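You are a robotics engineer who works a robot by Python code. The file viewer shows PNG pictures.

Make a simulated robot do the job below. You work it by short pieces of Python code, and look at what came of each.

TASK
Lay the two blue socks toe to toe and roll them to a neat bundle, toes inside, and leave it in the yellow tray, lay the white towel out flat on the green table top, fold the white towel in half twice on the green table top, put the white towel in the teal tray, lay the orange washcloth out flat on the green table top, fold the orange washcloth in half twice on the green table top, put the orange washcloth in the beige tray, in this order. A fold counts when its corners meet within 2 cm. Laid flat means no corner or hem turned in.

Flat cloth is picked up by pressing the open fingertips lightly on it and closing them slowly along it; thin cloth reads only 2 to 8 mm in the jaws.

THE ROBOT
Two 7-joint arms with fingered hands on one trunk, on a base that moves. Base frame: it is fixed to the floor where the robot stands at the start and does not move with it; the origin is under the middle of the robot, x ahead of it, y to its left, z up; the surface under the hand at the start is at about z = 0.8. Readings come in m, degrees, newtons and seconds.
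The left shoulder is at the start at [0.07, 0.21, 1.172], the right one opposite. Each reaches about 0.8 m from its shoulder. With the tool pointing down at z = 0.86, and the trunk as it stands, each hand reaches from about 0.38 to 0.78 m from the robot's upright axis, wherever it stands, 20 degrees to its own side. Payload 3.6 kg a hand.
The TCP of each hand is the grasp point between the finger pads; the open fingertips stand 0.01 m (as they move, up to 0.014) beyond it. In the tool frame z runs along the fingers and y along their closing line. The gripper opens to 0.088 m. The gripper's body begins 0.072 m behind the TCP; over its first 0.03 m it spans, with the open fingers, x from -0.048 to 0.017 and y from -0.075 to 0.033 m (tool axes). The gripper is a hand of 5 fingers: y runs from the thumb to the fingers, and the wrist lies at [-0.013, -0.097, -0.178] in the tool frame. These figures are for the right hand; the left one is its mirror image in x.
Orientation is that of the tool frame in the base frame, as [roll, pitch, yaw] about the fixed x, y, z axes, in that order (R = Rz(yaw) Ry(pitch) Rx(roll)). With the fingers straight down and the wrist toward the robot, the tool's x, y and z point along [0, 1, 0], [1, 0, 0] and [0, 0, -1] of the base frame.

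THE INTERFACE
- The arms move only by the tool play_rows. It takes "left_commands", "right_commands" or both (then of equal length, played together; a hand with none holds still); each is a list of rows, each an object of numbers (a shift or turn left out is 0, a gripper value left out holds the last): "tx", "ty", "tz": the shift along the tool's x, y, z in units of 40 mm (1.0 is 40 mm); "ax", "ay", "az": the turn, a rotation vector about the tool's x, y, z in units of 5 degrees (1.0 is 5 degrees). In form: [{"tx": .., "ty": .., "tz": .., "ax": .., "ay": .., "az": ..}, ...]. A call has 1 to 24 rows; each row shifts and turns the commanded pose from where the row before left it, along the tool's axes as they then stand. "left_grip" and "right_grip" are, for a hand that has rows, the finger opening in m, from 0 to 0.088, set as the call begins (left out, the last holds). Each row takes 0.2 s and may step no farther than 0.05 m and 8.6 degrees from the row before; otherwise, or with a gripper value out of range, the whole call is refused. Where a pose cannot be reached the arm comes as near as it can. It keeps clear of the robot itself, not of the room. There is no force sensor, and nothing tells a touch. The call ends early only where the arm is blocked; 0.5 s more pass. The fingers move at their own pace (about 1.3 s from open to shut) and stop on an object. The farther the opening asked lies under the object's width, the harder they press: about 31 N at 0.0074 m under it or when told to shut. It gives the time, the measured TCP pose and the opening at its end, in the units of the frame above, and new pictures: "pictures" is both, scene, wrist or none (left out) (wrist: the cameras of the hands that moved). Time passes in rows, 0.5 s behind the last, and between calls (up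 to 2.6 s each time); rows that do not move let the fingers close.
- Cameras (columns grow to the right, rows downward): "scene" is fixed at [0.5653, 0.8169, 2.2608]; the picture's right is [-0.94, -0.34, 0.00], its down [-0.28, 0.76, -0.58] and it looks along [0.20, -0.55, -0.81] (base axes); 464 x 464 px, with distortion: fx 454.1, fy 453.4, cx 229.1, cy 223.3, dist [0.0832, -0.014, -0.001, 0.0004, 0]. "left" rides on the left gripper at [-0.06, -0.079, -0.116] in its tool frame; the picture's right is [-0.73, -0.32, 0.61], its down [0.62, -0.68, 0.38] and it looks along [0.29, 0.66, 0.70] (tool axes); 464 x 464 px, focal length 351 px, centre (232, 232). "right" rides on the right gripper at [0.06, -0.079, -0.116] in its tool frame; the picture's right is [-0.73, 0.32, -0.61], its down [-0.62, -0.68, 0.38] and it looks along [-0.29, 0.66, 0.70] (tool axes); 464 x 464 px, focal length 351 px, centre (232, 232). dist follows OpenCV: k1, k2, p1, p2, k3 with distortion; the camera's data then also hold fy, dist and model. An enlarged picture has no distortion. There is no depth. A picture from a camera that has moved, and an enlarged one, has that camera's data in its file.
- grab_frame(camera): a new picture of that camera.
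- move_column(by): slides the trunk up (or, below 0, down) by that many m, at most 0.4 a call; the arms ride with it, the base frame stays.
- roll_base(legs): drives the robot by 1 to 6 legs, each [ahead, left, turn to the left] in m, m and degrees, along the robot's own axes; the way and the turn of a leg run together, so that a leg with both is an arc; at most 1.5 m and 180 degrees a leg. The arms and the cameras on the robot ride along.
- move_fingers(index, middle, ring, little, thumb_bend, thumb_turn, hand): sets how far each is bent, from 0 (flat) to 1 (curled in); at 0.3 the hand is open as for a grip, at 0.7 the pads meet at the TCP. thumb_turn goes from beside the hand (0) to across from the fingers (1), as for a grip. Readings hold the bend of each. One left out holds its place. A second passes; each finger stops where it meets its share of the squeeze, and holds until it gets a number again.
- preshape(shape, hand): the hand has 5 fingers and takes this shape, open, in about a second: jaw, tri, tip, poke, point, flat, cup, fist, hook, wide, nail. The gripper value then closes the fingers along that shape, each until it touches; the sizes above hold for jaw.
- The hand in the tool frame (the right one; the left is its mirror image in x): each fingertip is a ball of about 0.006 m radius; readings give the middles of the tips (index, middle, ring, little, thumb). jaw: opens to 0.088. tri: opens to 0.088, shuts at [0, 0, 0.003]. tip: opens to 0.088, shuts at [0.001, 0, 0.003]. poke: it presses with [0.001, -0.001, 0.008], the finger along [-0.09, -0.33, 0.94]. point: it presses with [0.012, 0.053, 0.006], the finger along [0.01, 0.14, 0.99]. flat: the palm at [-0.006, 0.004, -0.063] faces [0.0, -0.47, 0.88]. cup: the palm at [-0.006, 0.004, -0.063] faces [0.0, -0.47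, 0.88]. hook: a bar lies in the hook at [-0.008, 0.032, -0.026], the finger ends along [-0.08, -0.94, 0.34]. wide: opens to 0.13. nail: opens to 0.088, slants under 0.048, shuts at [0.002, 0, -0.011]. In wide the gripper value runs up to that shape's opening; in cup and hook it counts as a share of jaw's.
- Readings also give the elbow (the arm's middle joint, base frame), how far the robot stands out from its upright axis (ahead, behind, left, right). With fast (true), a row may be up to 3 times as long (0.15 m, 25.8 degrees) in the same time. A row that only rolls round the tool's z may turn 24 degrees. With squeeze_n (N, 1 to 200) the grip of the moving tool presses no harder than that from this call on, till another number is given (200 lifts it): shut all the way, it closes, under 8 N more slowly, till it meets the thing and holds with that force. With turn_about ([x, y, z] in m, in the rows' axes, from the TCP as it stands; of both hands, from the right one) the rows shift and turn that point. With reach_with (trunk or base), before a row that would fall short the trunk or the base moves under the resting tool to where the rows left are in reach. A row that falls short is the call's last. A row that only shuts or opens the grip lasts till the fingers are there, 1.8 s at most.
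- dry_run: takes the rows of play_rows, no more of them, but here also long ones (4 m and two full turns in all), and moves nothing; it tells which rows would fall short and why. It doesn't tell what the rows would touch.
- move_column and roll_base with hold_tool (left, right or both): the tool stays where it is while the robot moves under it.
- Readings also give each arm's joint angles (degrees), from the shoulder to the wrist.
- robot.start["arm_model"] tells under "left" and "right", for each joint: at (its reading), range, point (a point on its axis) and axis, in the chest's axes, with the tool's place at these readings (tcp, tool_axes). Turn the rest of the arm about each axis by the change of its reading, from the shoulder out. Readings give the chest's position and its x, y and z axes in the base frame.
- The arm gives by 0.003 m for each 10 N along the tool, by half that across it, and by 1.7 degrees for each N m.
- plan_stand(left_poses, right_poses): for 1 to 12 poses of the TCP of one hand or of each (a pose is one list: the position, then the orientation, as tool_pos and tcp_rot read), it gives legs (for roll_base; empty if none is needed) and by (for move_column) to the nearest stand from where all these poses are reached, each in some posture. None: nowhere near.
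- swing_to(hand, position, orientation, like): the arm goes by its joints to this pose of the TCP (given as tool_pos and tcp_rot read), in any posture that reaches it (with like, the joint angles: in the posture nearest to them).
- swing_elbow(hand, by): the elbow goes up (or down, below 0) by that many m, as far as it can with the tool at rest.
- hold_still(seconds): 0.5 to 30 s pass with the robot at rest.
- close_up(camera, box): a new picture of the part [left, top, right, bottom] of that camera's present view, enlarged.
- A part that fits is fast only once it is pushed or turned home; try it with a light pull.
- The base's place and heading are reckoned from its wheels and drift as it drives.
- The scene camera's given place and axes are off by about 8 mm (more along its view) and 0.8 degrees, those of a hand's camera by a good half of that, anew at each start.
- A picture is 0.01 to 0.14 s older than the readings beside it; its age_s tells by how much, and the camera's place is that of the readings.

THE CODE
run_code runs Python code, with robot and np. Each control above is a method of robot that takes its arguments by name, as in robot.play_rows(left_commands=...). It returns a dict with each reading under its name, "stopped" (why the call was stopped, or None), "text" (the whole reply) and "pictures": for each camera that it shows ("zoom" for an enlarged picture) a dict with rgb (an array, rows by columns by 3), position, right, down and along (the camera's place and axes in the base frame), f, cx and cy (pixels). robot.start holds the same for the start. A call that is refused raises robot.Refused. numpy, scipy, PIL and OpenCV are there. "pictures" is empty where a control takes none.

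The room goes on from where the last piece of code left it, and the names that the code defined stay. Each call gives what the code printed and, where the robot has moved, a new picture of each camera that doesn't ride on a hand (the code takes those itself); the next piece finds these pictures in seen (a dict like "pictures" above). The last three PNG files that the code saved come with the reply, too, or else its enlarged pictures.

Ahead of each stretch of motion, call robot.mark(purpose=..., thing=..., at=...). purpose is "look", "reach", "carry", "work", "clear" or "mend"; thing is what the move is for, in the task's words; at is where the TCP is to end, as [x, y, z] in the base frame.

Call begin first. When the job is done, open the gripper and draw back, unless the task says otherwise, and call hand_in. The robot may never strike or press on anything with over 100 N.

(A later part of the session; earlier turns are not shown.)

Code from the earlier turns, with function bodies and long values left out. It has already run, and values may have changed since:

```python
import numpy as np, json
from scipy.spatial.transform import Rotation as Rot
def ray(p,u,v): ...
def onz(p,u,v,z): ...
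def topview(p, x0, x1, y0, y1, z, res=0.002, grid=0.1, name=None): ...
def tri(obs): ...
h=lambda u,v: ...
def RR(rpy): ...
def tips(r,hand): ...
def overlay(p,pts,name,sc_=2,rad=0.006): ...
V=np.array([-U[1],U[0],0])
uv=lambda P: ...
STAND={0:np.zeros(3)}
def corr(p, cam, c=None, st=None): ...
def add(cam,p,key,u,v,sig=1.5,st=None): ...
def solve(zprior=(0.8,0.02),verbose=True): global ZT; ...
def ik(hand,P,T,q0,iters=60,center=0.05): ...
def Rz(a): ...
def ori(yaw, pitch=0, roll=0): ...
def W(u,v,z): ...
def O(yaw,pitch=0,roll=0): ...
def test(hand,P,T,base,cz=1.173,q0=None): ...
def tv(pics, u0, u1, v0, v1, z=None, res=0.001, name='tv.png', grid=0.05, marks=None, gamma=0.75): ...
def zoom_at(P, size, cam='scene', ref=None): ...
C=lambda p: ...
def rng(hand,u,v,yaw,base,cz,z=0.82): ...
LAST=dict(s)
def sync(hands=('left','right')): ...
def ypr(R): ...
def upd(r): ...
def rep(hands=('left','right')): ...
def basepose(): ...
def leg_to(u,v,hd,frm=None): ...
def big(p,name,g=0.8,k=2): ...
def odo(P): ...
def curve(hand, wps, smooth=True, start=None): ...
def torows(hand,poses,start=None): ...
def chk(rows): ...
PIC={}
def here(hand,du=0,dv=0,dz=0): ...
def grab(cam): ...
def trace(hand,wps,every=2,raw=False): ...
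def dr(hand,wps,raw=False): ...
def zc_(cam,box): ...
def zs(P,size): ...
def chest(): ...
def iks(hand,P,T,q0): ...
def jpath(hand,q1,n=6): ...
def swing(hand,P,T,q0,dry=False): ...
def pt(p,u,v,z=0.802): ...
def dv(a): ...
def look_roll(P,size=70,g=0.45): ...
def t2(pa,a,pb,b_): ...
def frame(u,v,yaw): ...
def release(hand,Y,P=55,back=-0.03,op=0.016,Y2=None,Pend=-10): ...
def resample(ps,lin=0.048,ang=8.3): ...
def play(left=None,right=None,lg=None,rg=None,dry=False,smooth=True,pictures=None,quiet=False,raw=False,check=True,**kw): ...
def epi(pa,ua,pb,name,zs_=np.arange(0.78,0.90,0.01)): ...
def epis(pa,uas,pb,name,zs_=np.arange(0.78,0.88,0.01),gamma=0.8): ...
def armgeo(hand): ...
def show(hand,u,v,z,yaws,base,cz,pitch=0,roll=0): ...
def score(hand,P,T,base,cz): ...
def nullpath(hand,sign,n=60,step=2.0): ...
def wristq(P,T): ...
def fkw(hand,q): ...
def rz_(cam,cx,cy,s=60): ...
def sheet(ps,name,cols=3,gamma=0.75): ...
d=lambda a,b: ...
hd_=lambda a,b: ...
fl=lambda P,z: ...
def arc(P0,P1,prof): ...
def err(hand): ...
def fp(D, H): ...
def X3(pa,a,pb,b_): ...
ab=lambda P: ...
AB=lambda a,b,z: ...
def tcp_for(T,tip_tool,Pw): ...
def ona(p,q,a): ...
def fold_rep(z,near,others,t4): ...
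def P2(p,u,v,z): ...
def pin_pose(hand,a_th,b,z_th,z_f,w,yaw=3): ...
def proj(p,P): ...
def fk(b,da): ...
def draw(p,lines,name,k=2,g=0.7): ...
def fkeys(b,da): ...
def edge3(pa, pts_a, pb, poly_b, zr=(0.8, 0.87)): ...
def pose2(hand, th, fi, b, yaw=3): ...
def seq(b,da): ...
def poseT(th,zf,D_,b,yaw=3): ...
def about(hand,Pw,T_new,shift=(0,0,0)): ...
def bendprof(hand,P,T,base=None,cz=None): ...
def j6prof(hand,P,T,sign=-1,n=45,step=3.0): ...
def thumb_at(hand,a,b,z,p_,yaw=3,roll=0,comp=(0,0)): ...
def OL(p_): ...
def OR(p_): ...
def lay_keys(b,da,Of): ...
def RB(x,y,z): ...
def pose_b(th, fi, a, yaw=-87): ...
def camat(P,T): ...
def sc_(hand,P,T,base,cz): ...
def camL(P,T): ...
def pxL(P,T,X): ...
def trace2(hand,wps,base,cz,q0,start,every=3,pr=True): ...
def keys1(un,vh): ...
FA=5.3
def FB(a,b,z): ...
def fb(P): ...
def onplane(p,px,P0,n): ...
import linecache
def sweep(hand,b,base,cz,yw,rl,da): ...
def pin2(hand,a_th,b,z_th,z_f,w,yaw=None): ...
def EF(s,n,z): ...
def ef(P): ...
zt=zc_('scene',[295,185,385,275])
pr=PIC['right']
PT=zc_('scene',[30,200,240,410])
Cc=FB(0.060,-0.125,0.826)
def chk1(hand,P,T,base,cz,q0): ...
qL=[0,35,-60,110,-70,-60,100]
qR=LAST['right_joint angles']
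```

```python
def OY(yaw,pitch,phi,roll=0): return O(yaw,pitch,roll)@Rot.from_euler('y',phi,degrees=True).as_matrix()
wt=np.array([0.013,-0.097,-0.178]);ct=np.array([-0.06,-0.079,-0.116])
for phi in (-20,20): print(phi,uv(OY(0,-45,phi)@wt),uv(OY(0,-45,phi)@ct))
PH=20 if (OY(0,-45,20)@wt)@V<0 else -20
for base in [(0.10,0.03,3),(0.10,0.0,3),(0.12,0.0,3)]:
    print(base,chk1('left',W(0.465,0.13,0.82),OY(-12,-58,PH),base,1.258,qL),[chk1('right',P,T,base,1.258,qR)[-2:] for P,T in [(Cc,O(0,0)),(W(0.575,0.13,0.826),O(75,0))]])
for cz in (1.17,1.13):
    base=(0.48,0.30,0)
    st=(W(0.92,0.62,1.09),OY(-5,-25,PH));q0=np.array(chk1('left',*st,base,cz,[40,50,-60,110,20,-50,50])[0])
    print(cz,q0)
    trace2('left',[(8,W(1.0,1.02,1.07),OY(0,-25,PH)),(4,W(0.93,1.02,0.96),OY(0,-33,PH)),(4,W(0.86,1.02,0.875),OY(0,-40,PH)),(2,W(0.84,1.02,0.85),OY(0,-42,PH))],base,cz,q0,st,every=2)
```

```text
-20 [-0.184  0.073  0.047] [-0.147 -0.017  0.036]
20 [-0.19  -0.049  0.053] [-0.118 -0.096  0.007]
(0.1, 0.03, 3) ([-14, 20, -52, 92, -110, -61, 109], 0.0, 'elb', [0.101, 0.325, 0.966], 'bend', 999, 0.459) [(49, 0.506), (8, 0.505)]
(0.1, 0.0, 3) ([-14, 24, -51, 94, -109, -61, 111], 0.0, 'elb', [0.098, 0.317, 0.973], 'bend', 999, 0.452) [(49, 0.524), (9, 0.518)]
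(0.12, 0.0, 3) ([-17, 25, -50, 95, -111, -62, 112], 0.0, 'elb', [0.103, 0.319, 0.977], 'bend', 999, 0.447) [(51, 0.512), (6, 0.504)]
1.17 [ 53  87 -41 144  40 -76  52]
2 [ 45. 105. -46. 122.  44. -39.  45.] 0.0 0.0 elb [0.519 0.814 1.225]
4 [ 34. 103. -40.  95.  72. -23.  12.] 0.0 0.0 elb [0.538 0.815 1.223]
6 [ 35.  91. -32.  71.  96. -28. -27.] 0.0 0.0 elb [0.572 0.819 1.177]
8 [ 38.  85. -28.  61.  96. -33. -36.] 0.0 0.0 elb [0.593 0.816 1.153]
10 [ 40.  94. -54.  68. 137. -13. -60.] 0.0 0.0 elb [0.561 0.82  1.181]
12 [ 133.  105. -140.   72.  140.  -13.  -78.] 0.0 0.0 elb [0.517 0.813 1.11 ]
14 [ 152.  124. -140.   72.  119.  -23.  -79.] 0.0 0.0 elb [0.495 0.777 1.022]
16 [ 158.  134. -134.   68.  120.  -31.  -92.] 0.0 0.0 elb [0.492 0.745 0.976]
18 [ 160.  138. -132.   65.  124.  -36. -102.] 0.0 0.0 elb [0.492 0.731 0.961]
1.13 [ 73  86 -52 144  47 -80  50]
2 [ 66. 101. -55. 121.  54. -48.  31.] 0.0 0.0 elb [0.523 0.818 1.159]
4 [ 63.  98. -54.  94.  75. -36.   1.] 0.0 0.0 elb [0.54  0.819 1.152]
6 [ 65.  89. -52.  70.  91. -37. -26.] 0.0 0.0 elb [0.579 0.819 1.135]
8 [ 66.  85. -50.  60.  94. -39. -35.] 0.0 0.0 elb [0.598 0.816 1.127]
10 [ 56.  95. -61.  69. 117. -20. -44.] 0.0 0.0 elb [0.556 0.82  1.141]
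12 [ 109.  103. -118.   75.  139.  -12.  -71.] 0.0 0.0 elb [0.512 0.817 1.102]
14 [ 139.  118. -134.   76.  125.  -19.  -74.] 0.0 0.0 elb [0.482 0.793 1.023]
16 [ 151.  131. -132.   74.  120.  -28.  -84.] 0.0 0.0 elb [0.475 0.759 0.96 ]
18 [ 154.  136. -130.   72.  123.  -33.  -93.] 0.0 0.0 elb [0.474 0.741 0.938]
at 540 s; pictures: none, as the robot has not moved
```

```python
robot.mark(purpose='reach',thing='white towel',at=Cc.tolist())
r=upd(robot.roll_base(legs=[leg_to(0.09,-0.01,3)]));sync();STAND[7]=STAND[6].copy();cur_stand=7
rep()
Th=O(FA,0)
wl=[(8,W(0.44,0.29,0.94),O(-22,-38,-3))]
wr=[(8,Cc+W(0,0,0.05),Th)]
trace('left',wl,every=8);trace('right',wr,every=4)
print(min(np.linalg.norm(a[0]-b[0]) for a,b in zip(curve('left',wl),curve('right',wr))))
r=play(left=wl,right=wr,rg=0.055,pictures='wrist')
zt=zc_('scene',[295,185,385,275]);big(zt,'s.png',0.6);big(PIC['left'],'l.png',0.6);big(PIC['right'],'r.png',0.6)
```

```text
t 541.9 stopped None base [ 0.09  -0.008  3.6  ] chest z 1.2579
  left [0.4461 0.1665 0.9284] [-10.3 -21.9  -5.1] err mm [0. 0. 0.] w 0.0295 q [-4, 62, -46, 142, -19, -54, 74] elb [0.144 0.467 1.095] bend [0.57, 0.57, 0.58, 0.58, 0.56, 1.0] tipz [0.9334 0.9321 0.9337 0.9437 0.9182]
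  right [ 0.4936 -0.1311  0.9296] [ 17.4 -14.9   5. ] err mm [0. 0. 0.] w 0.0278 q [16, 61, -56, 139, 0, -59, 69] elb [ 0.252 -0.468  1.098] bend [0.58, 0.58, 0.57, 0.57, 0.58, 1.0] tipz [0.9323 0.9307 0.9325 0.9408 0.9208]
8 [-20.  93. -41. 127. -86. -41. 150.] 0.0 0.0 elb [0.15  0.514 1.245] wr [0.274 0.375 1.02 ]
4 [ 31.  26. -65. 116.   2. -80.  64.] 0.0 0.0 elb [ 0.341 -0.317  1.021] wr [ 0.434 -0.043  1.066]
8 [  68.   -1. -101.   77.   32.  -72.   91.] 0.0 0.0 elb [ 0.454 -0.166  1.138] wr [0.504 0.11  1.054]
0.23346064166346986
t 544.1 stopped None base [ 0.09  -0.008  3.6  ] chest z 1.2568
  left [0.4401 0.2895 0.94  ] [-22.1 -38.1  -3. ] err mm [ 0.1 -0.5  0. ] w 0.0295 q [-32, 94, -31, 128, -86, -43, 150] elb [0.156 0.513 1.253] bend [0.57, 0.57, 0.58, 0.58, 0.56, 1.0] tipz [0.9499 0.9493 0.9512 0.9603 0.9251]
  right [0.5972 0.1313 0.8758] [5.5 0.  0. ] err mm [-2.1 -0.5 -0.2] w 0.0536 q [55, 0, -84, 78, 18, -79, 79] elb [ 0.426 -0.175  1.084] bend [0.46, 0.45, 0.45, 0.47, 0.46, 1.0] tipz [0.8733 0.8729 0.8754 0.8857 0.8731]
at 544 s; pictures: scene, s.png, l.png, r.png
```

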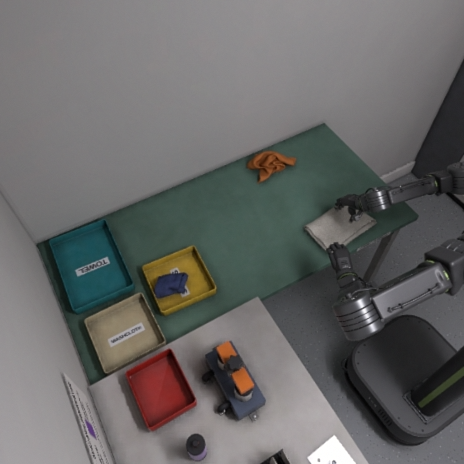

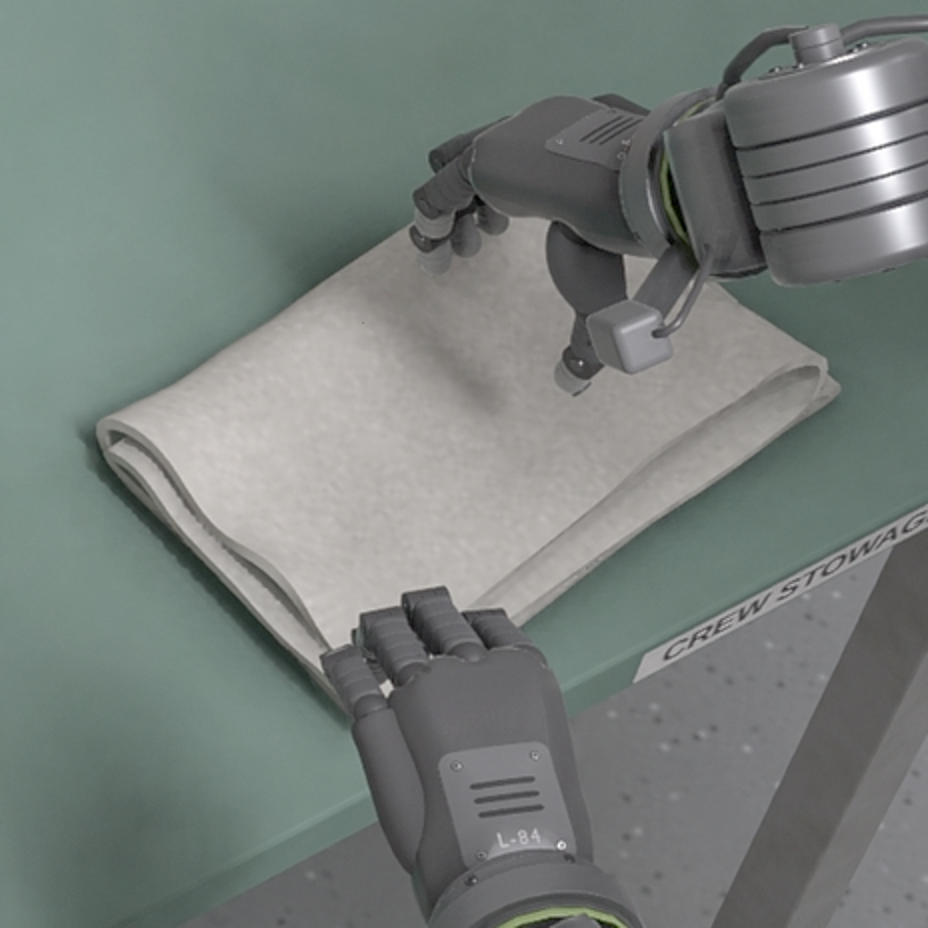

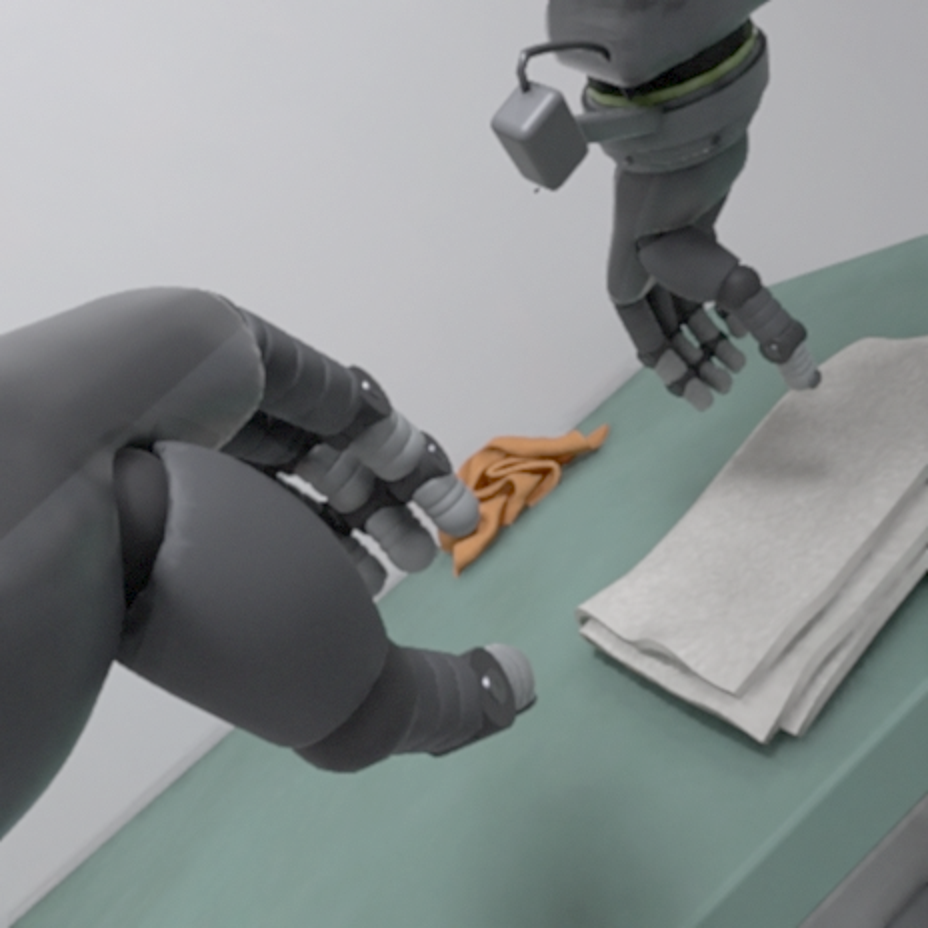

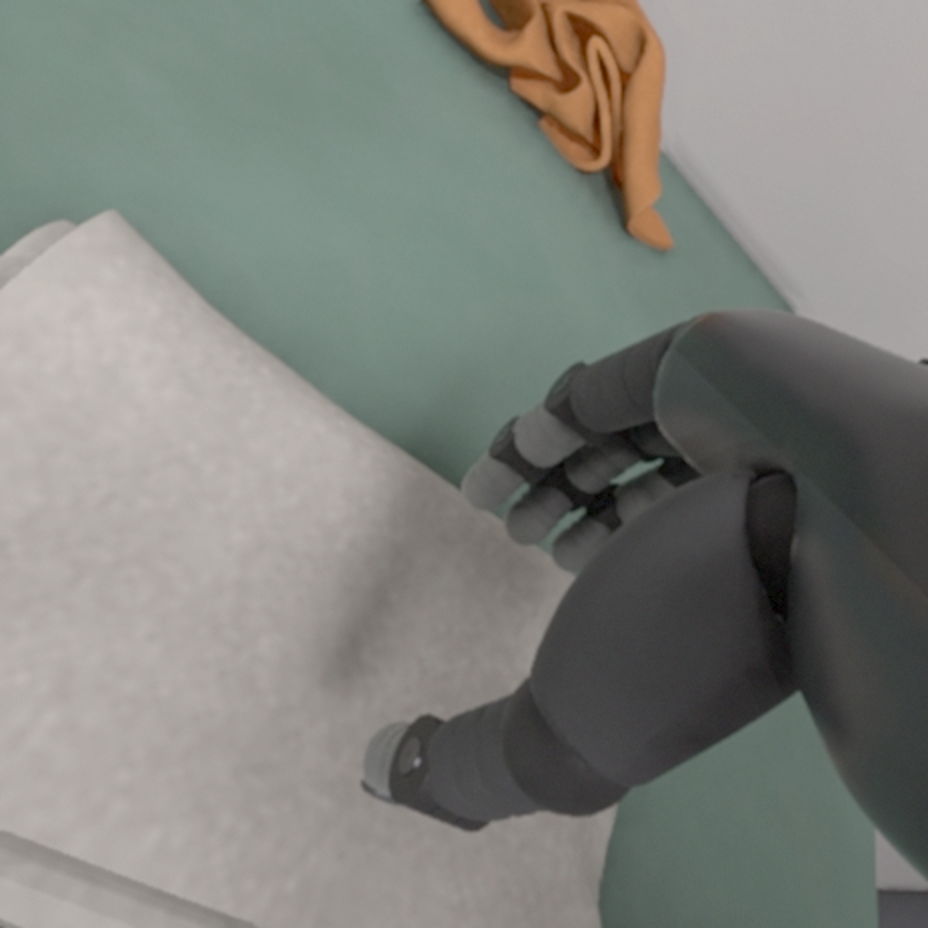

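```python
pl0=PIC['left']
P0=FB(0.062,-0.122,0.8255)
robot.mark(purpose='carry',thing='white towel',at=W(0.561,0.125,0.826).tolist())
r=play(right=[(3,P0+W(0,0,0.008),O(FA+1,-1)),(2,P0,O(FA+1,-1)),(1,P0,O(FA+1,-1))])
r=play(right=[(6,P0+W(-0.004,-0.002,0),O(FA+26,-1))],pictures='wrist')
pl=grab('left');big(pl,'l.png',0.6);zt=zc_('scene',[295,185,385,275]);big(zt,'s.png',0.6)
```

```text
t 545.6 stopped None base [ 0.09  -0.008  3.6  ] chest z 1.2569
  right [0.6002 0.1332 0.8258] [ 6.2 -1.   0.1] err mm [-0.8 -1.8  0.3] w 0.0538 q [52, -2, -87, 69, 15, -70, 80] elb [ 0.414 -0.163  1.072] bend [0.46, 0.45, 0.45, 0.47, 0.45, 0.99] tipz [0.8239 0.8235 0.8259 0.8362 0.8225]
t 547.4 stopped None base [ 0.09  -0.008  3.6  ] chest z 1.2565
  right [0.5959 0.1303 0.8263] [31.3 -1.1 -0.2] err mm [-1.1 -2.7  0.8] w 0.0375 q [55, 6, -91, 75, 24, -54, 60] elb [ 0.428 -0.202  1.081] bend [0.51, 0.52, 0.55, 0.56, 0.56, 1.0] tipz [0.8244 0.824  0.8256 0.837  0.8239]
at 547 s; pictures: scene, l.png, s.png
```

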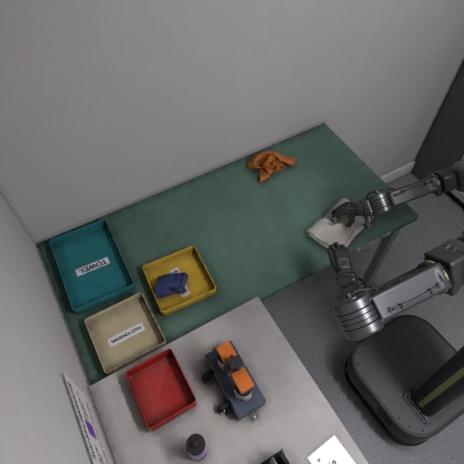

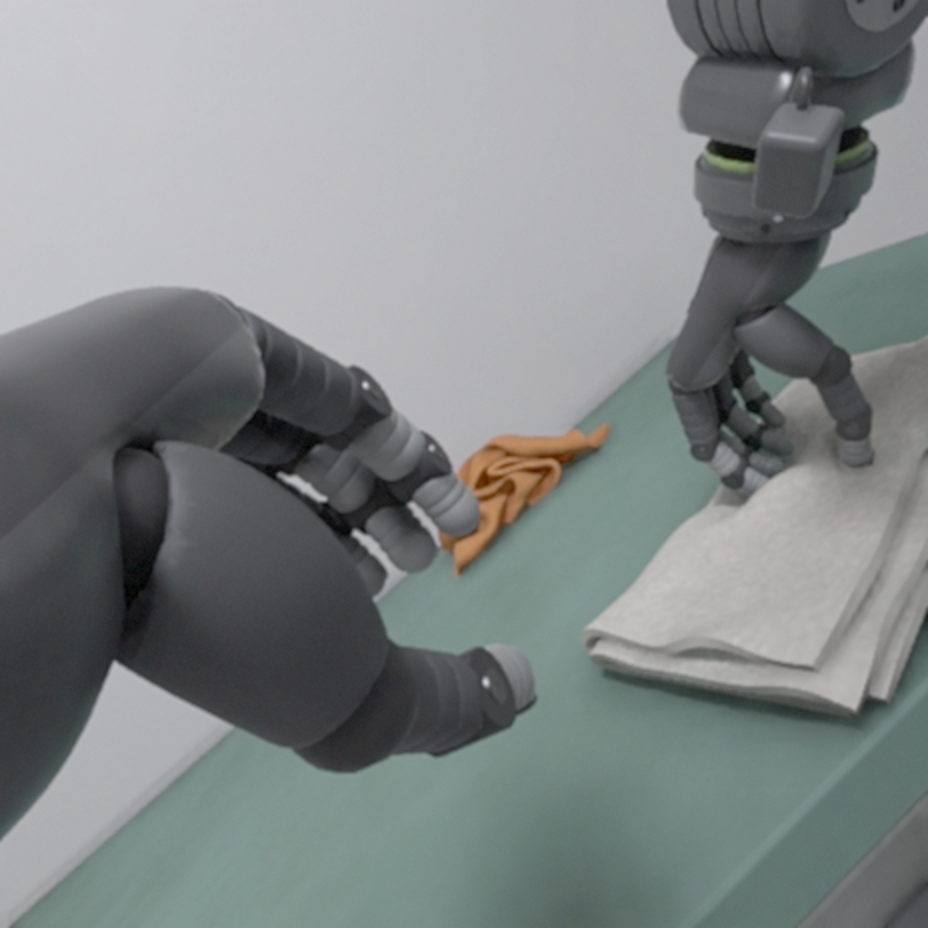

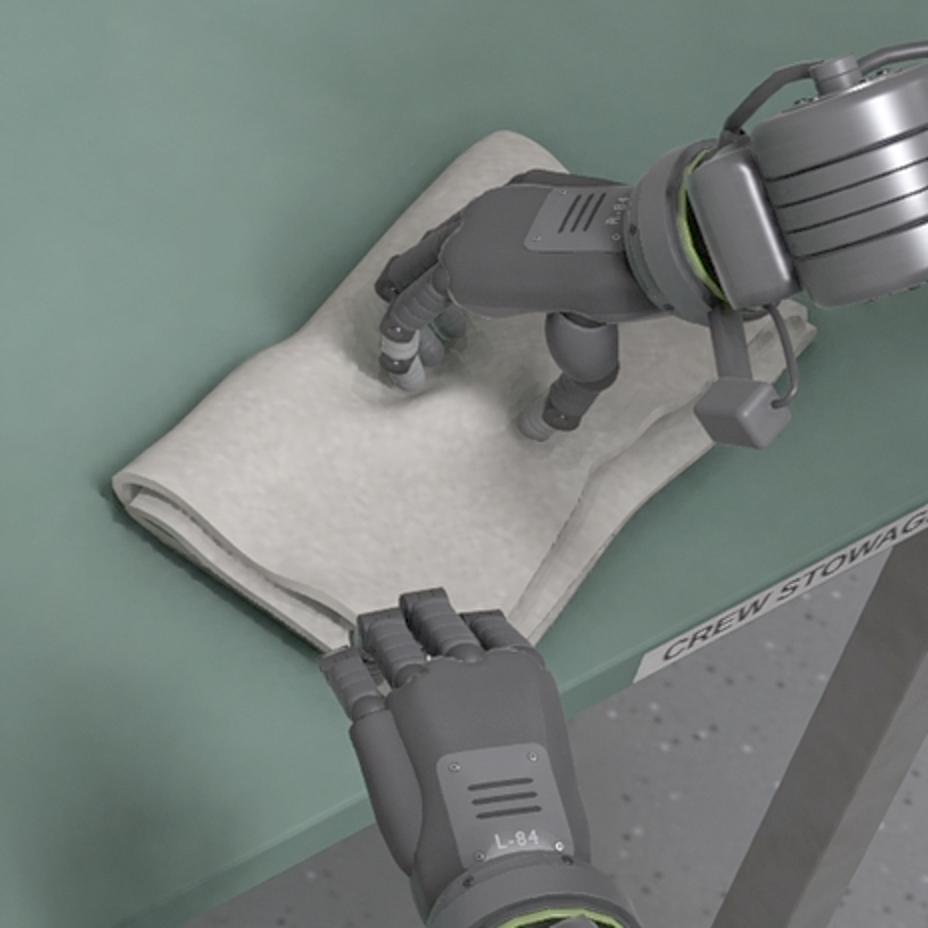

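```python
def cs(p,a,b,c):
    X=[P2(p,*a,0.822),P2(p,*b,0.811),P2(p,*c,0.805)]
    return [uv(x)[:2].tolist() for x in X],[round(100*np.linalg.norm((X[i]-X[j])[:2]),2) for i,j in((0,1),(0,2),(1,2))]
print(cs(pl0,(735,691),(768,739),(797,733)))
print(cs(pl,(818,664),(858,709),(888,698)))
zl=zc_('left',[380,290,464,374]);big(zl,'l.png',0.55);big(PIC['right'],'r.png',0.6)
print(LAST['text'])
```

```text
([[0.52, 0.243], [0.506, 0.248], [0.506, 0.239]], [np.float64(1.47), np.float64(1.48), np.float64(0.89)])
([[0.498, 0.221], [0.486, 0.224], [0.487, 0.214]], [np.float64(1.27), np.float64(1.32), np.float64(1.04)])
time: 547.4
left_tool_pos: [0.5236, -0.0614, 0.9396]
left_tcp_rot: [142.0, 3.0, 28.0]
left_width: 0.0295
left_shape: jaw
left_bend: [0.57, 0.57, 0.58, 0.58, 0.56, 1.0]
left_fingertips: [[-0.0048, 0.0192, 0.0028], [0.0097, 0.0199, 0.0031], [0.0222, 0.0204, 0.0003], [0.0357, 0.0214, -0.0114], [0.0008, -0.021, 0.0025]]
left_joint angles: [-31.7, 94.5, -31.3, 127.7, -86.0, -43.3, 150.4]
left_elbow: [0.4504, 0.2903, 1.2503]
right_tool_pos: [0.5402, -0.2832, 0.8263]
right_tcp_rot: [178.9, 0.2, 81.3]
right_width: 0.0375
right_shape: jaw
right_bend: [0.51, 0.52, 0.55, 0.56, 0.56, 1.0]
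right_fingertips: [[0.0041, 0.0271, 0.0024], [-0.0094, 0.0248, 0.0028], [-0.0228, 0.0214, 0.0012], [-0.036, 0.0239, -0.0101], [0.0007, -0.0213, 0.002]]
right_joint angles: [55.4, 5.5, -91.4, 74.9, 23.9, -53.6, 60.1]
right_elbow: [0.1978, -0.4298, 1.0812]
right joints allow a turn about the tool's z of: [70.0, -30.0]
trunk travel left (down, up): [-0.794, 0.146]
robot x, y, heading: [0.0643, -0.064, -36.4]
stands out: [0.568, 0.267, 0.587, 0.273]
chest position: [0.0678, -0.0666, 1.2565]
chest axes: [[0.8028, -0.5963, -0.0019], [0.5963, 0.8028, -0.0017], [0.0026, 0.0002, 1.0]]
at 547 s; pictures: l.png, r.png
```

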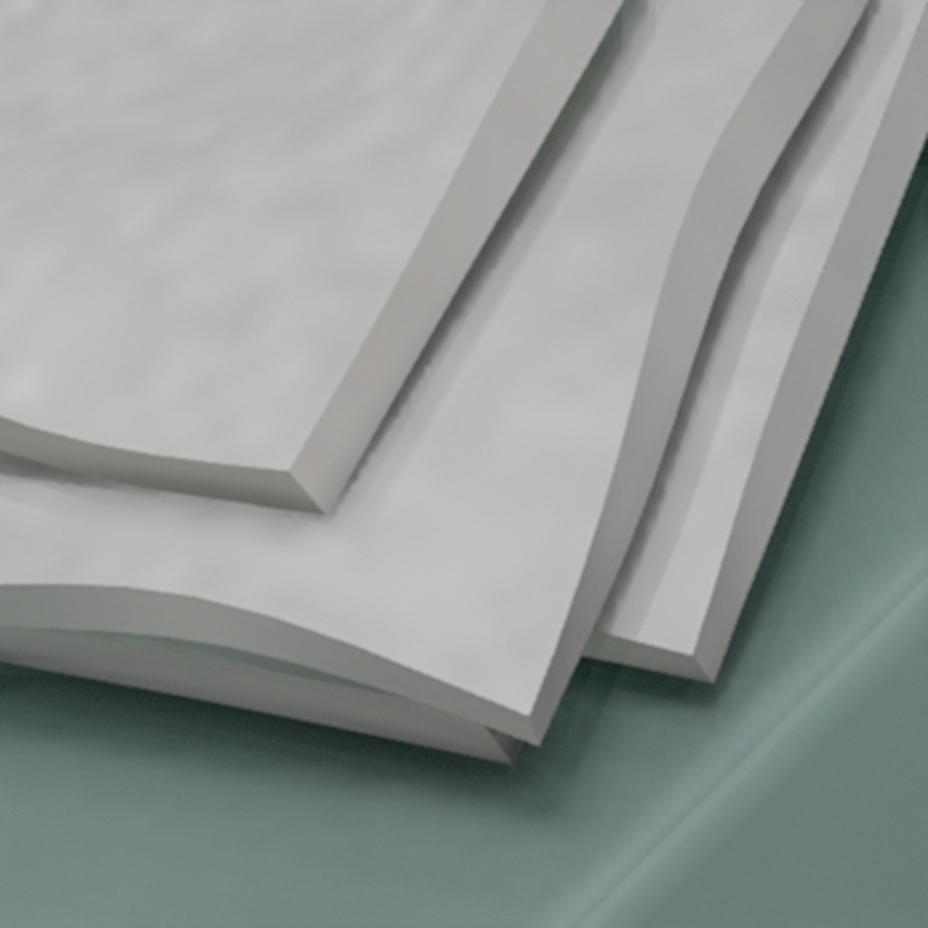

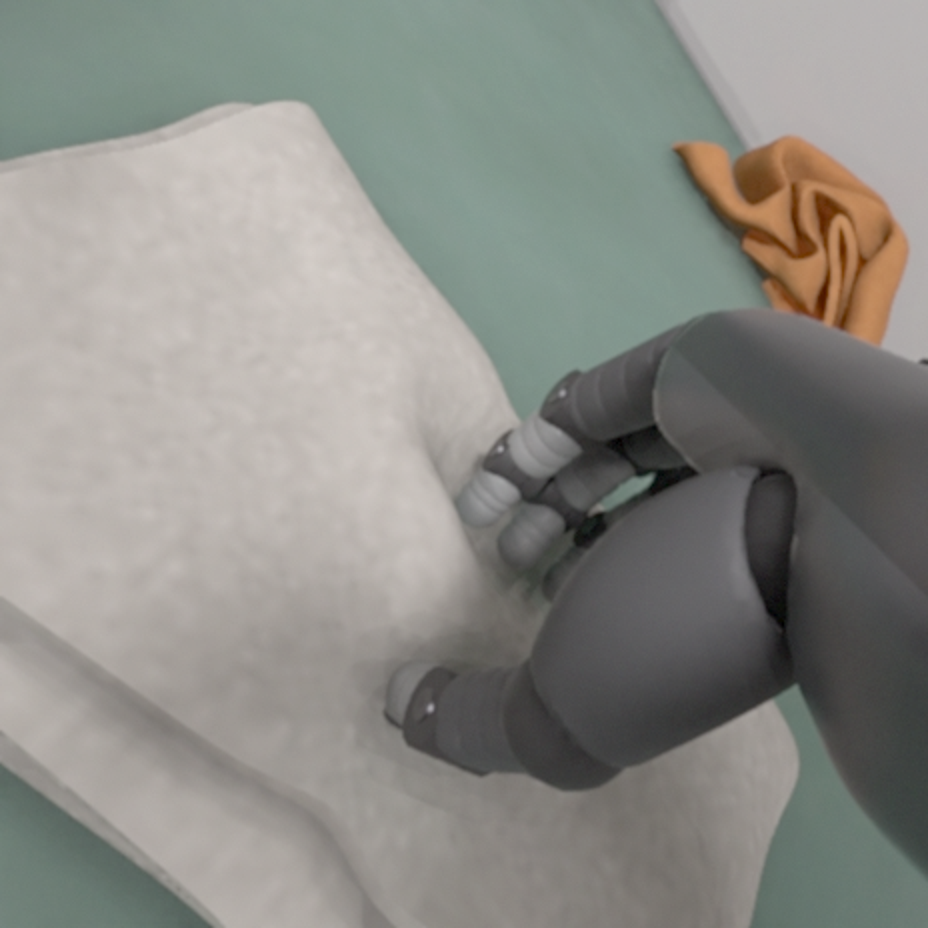

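```python
r=upd(robot.move_fingers(index=0.46,middle=0.45,ring=0.45,little=0.47,thumb_bend=0.45,hand='right'))
rep(('right',));print(LAST['right_fingertips'])
big(grab('right'),'r.png',0.6);zt=zc_('scene',[295,185,385,275]);big(zt,'s.png',0.6)
```

```text
t 548.5 stopped None base [ 0.09  -0.008  3.6  ] chest z 1.2565
  right [0.5959 0.1301 0.8264] [31.2 -1.1 -0.2] err mm [-1.1 -2.9  0.9] w 0.0491 q [55, 6, -91, 75, 24, -54, 60] elb [ 0.428 -0.202  1.081] bend [0.47, 0.46, 0.45, 0.51, 0.48, 1.0] tipz [0.8234 0.8237 0.8259 0.8363 0.8238]
[[0.005, 0.032, 0.0036], [-0.0107, 0.0335, 0.0034], [-0.0228, 0.0332, 0.0012], [-0.0345, 0.0286, -0.0092], [-0.0011, -0.0315, 0.002]]
at 549 s; pictures: scene, r.png, s.png
```

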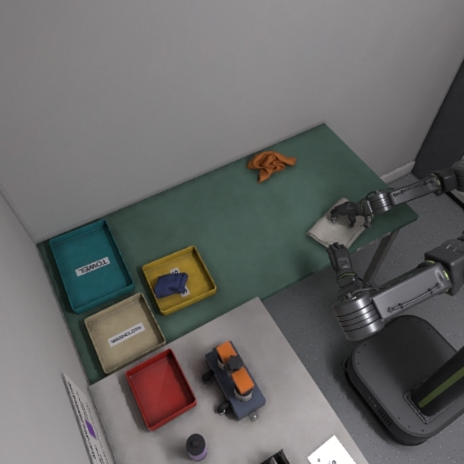

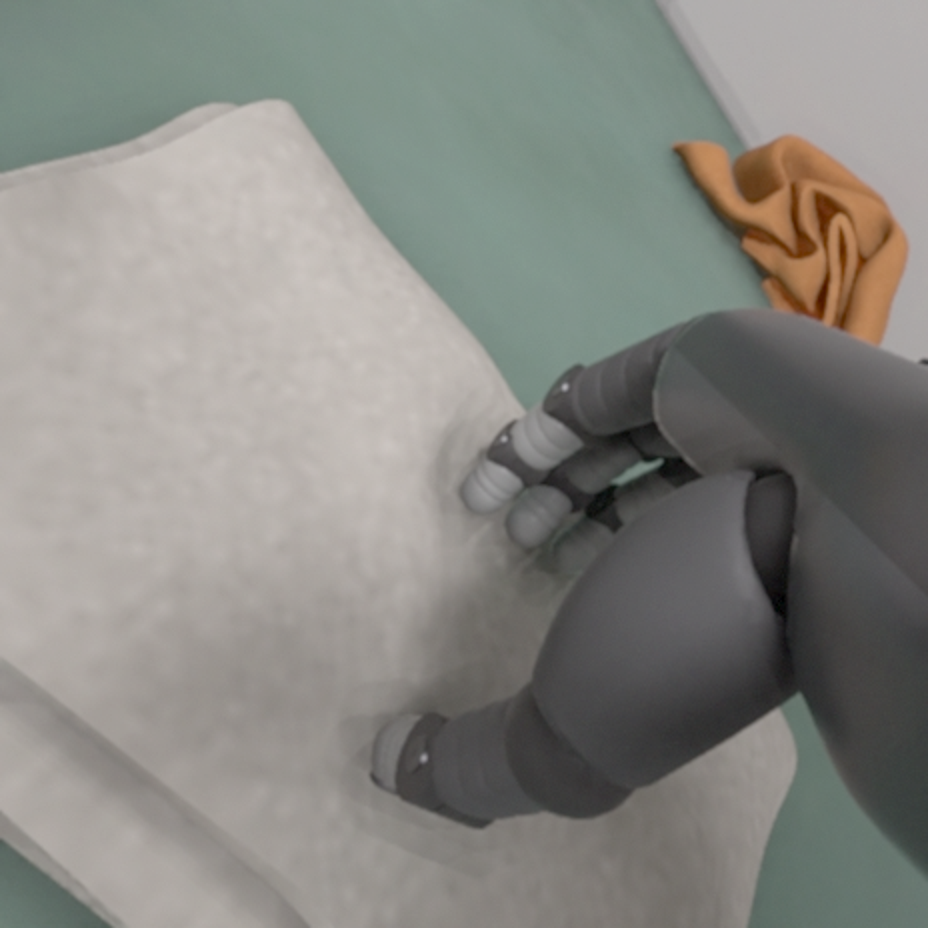

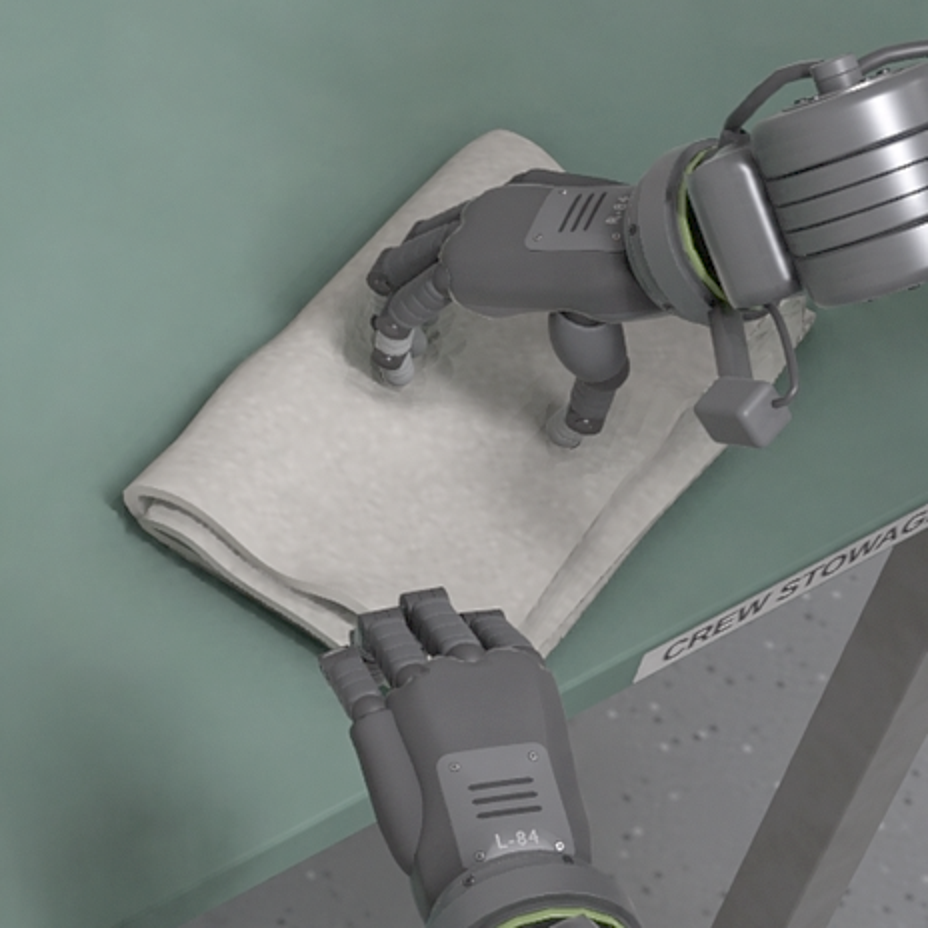

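```python
pl=grab('left');print('table edge',pt(pl,690,926,0.799),pt(pl,926,660,0.799))
wr=[(6,W(0.588,0.13,0.8255),O(FA+52,-1)),(6,W(0.570,0.127,0.8255),O(FA+77,-1))]
trace('right',wr,every=6)
r=play(right=wr,pictures='wrist')
pl=grab('left');big(pl,'l.png',0.6);zt=zc_('scene',[300,185,395,280]);big(zt,'s.png',0.6);big(PIC['right'],'r.png',0.6)
```

```text
table edge [0.486 0.307] [0.494 0.193]
6 [ 56.   9. -89.  73.  45. -40.  21.] 0.0 0.0 elb [ 0.43  -0.217  1.085] wr [0.544 0.039 1.002]
12 [ 55.   9. -85.  69.  74. -41. -26.] 0.0 0.0 elb [ 0.429 -0.218  1.083] wr [0.569 0.026 1.002]
t 551.5 stopped None base [ 0.09  -0.008  3.6  ] chest z 1.2572
  right [0.5686 0.1247 0.8254] [82.1 -1.   0.2] err mm [-1.4 -2.3 -0.1] w 0.05 q [66, 9, -103, 70, 86, -30, -21] elb [ 0.452 -0.217  1.126] bend [0.46, 0.45, 0.45, 0.47, 0.47, 1.0] tipz [0.8224 0.8225 0.8247 0.8364 0.8228]
at 552 s; pictures: scene, l.png, s.png, r.png
```

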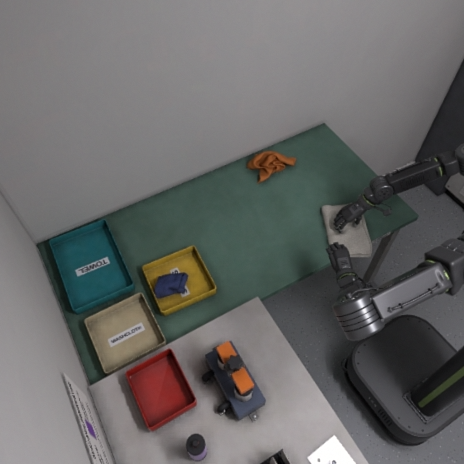

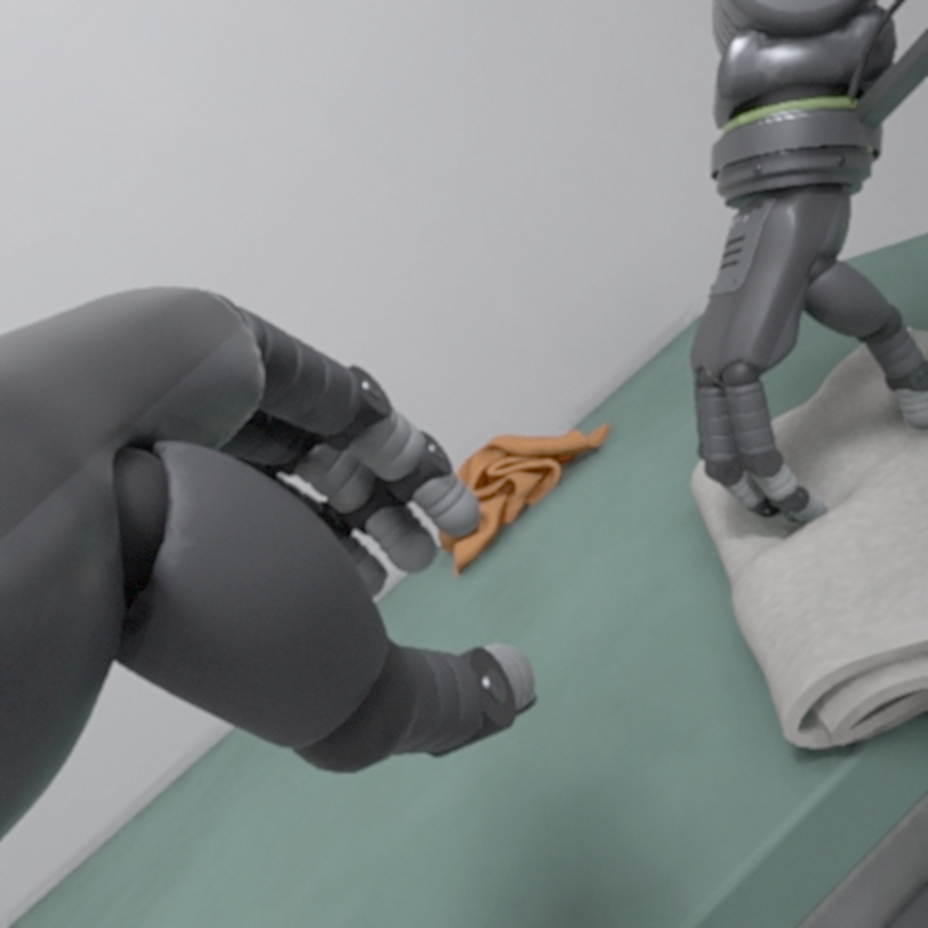

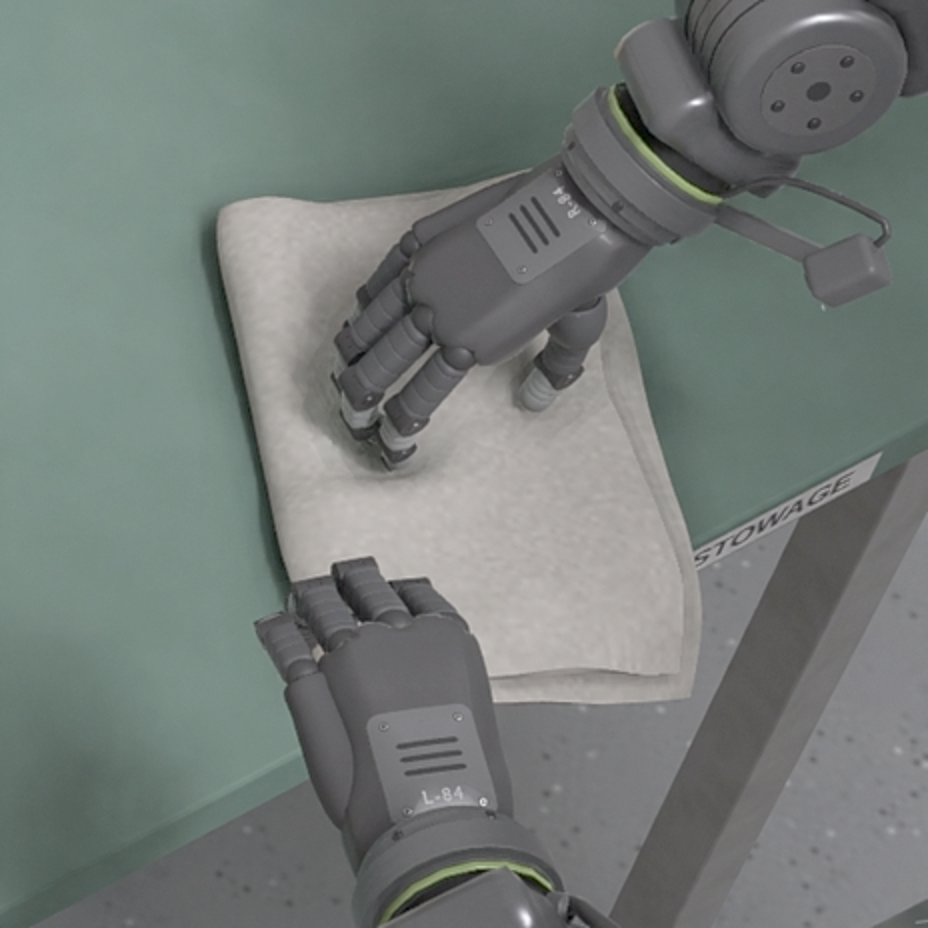

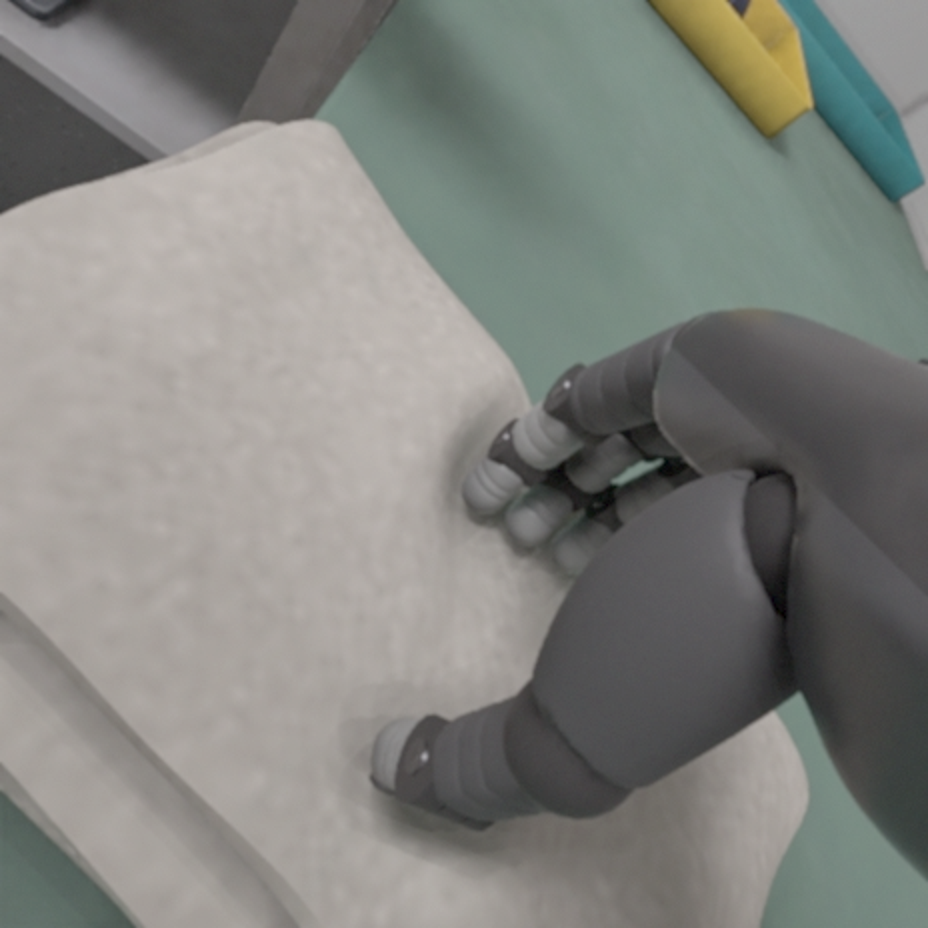

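```python
for nm,u,v,z in [('loop far',217,225,0.815),('loop mid',285,570,0.815),('F0',680,673,0.81),('F1',691,696,0.80),('hem',495,677,0.822),('hem inner',495,702,0.812),('open side',690,545,0.808),('open side',628,315,0.808),('edge',700,537,0.799),('edge',927,425,0.799),('edge',297,752,0.799),('edge',0,905,0.799)]:
    print(nm,uv(P2(zt,u,v,z)))
print('left cam: loop end',pt(pl,785,735,0.812),'edge',pt(pl,690,926,0.799),pt(pl,862,757,0.799))
tv([zt],0.40,0.75,-0.05,0.30,z=0.812,res=0.0004)
```

```text
loop far [0.703 0.15  0.815]
loop mid [0.554 0.225 0.815]
F0 [0.445 0.12  0.81 ]
F1 [0.439 0.116 0.8  ]
hem [0.474 0.188 0.822]
hem inner [0.469 0.19  0.812]
open side [0.49  0.078 0.808]
open side [0.589 0.029 0.808]
edge [0.495 0.066 0.799]
edge [ 0.492 -0.046  0.799]
edge [0.493 0.261 0.799]
edge [0.493 0.396 0.799]
left cam: loop end [0.498 0.245] edge [0.486 0.307] [0.485 0.233]
at 552 s; pictures: tv.png
```

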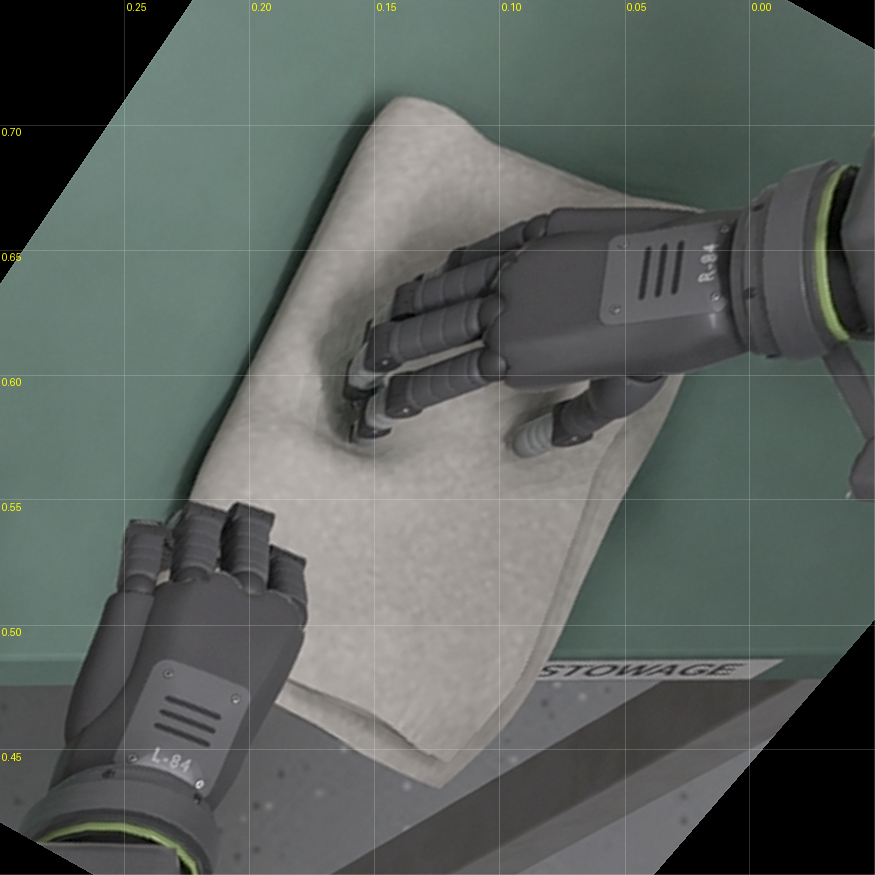

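```python
wr=[(6,W(0.560,0.127,0.8255),O(FA+92,-1))]
Tc=OY(-14,-58,15)
G=W(0.468,0.141,0.812)
wl=[(10,G-0.075*Tc[:,2]*np.array([1,1,0])/np.linalg.norm(Tc[:2,2])+W(0,0,0.0),Tc)]
trace('left',wl+[(4,G,Tc)],every=2);trace('right',wr,every=6)
print(play(left=wl+[(4,G,Tc)],right=wr,dry=True))
```

```text
2 [-26.  73. -40. 127. -87. -42. 130.] 0.0 0.0 elb [0.106 0.494 1.151] wr [0.24  0.311 0.966]
4 [-22.  59. -49. 120. -93. -48. 121.] 0.0 0.0 elb [0.085 0.456 1.085] wr [0.217 0.255 0.918]
6 [ -20.   48.  -55.  112. -101.  -54.  119.] 0.0 0.0 elb [0.077 0.416 1.041] wr [0.202 0.208 0.877]
8 [ -19.   39.  -57.  103. -107.  -60.  119.] 0.0 0.0 elb [0.072 0.379 1.013] wr [0.195 0.173 0.844]
10 [ -20.   33.  -55.   97. -114.  -64.  121.] 0.0 0.0 elb [0.064 0.349 0.997] wr [0.191 0.152 0.823]
12 [ -18.   32.  -53.   96. -113.  -61.  120.] 0.0 0.0 elb [0.075 0.345 0.991] wr [0.216 0.152 0.823]
14 [ -11.   31.  -53.   93. -108.  -57.  120.] 0.0 0.0 elb [0.106 0.342 0.983] wr [0.266 0.156 0.823]
6 [ 56.   7. -85.  63.  88. -47. -50.] 0.0 0.0 elb [ 0.432 -0.204  1.088] wr [0.585 0.029 1.002]
14 rows: every row is in reach
True
at 552 s; pictures: scene
```

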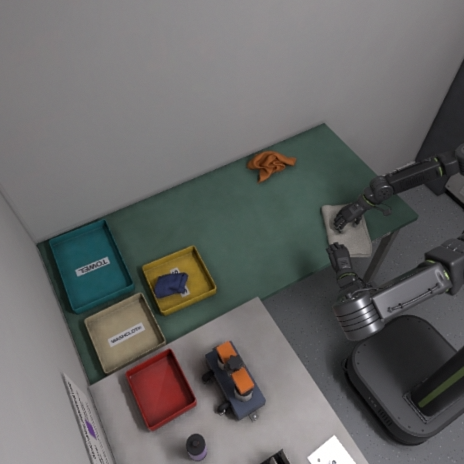

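```python
wl=[(5,W(0.40,0.21,0.87),OY(-18,-48,8)),(5,W(0.388,0.138,0.812),Tc)]
robot.mark(purpose='reach',thing='white towel',at=G.tolist())
r=play(left=wl,right=wr,lg=0.055,pictures='wrist')
pl=grab('left');big(pl,'l.png',0.6);zt=zc_('scene',[305,190,400,285]);big(zt,'s.png',0.6)
```

```text
t 554.2 stopped None base [ 0.09  -0.008  3.6  ] chest z 1.2579
  left [0.3878 0.1383 0.8132] [ -1.1 -58.9   7.5] err mm [-0.2  0.3  1.2] w 0.0529 q [-24, 32, -50, 98, -118, -62, 123] elb [0.046 0.342 1.   ] bend [0.45, 0.45, 0.45, 0.45, 0.47, 1.0] tipz [0.8388 0.8409 0.8454 0.8526 0.7834]
  right [0.5583 0.1258 0.8261] [97.3 -0.8  0.1] err mm [-1.7 -1.2  0.6] w 0.0501 q [62, 7, -96, 63, 99, -40, -50] elb [ 0.448 -0.206  1.113] bend [0.46, 0.45, 0.45, 0.47, 0.47, 1.0] tipz [0.823  0.8231 0.8253 0.8371 0.8231]
at 554 s; pictures: scene, l.png, s.png
```

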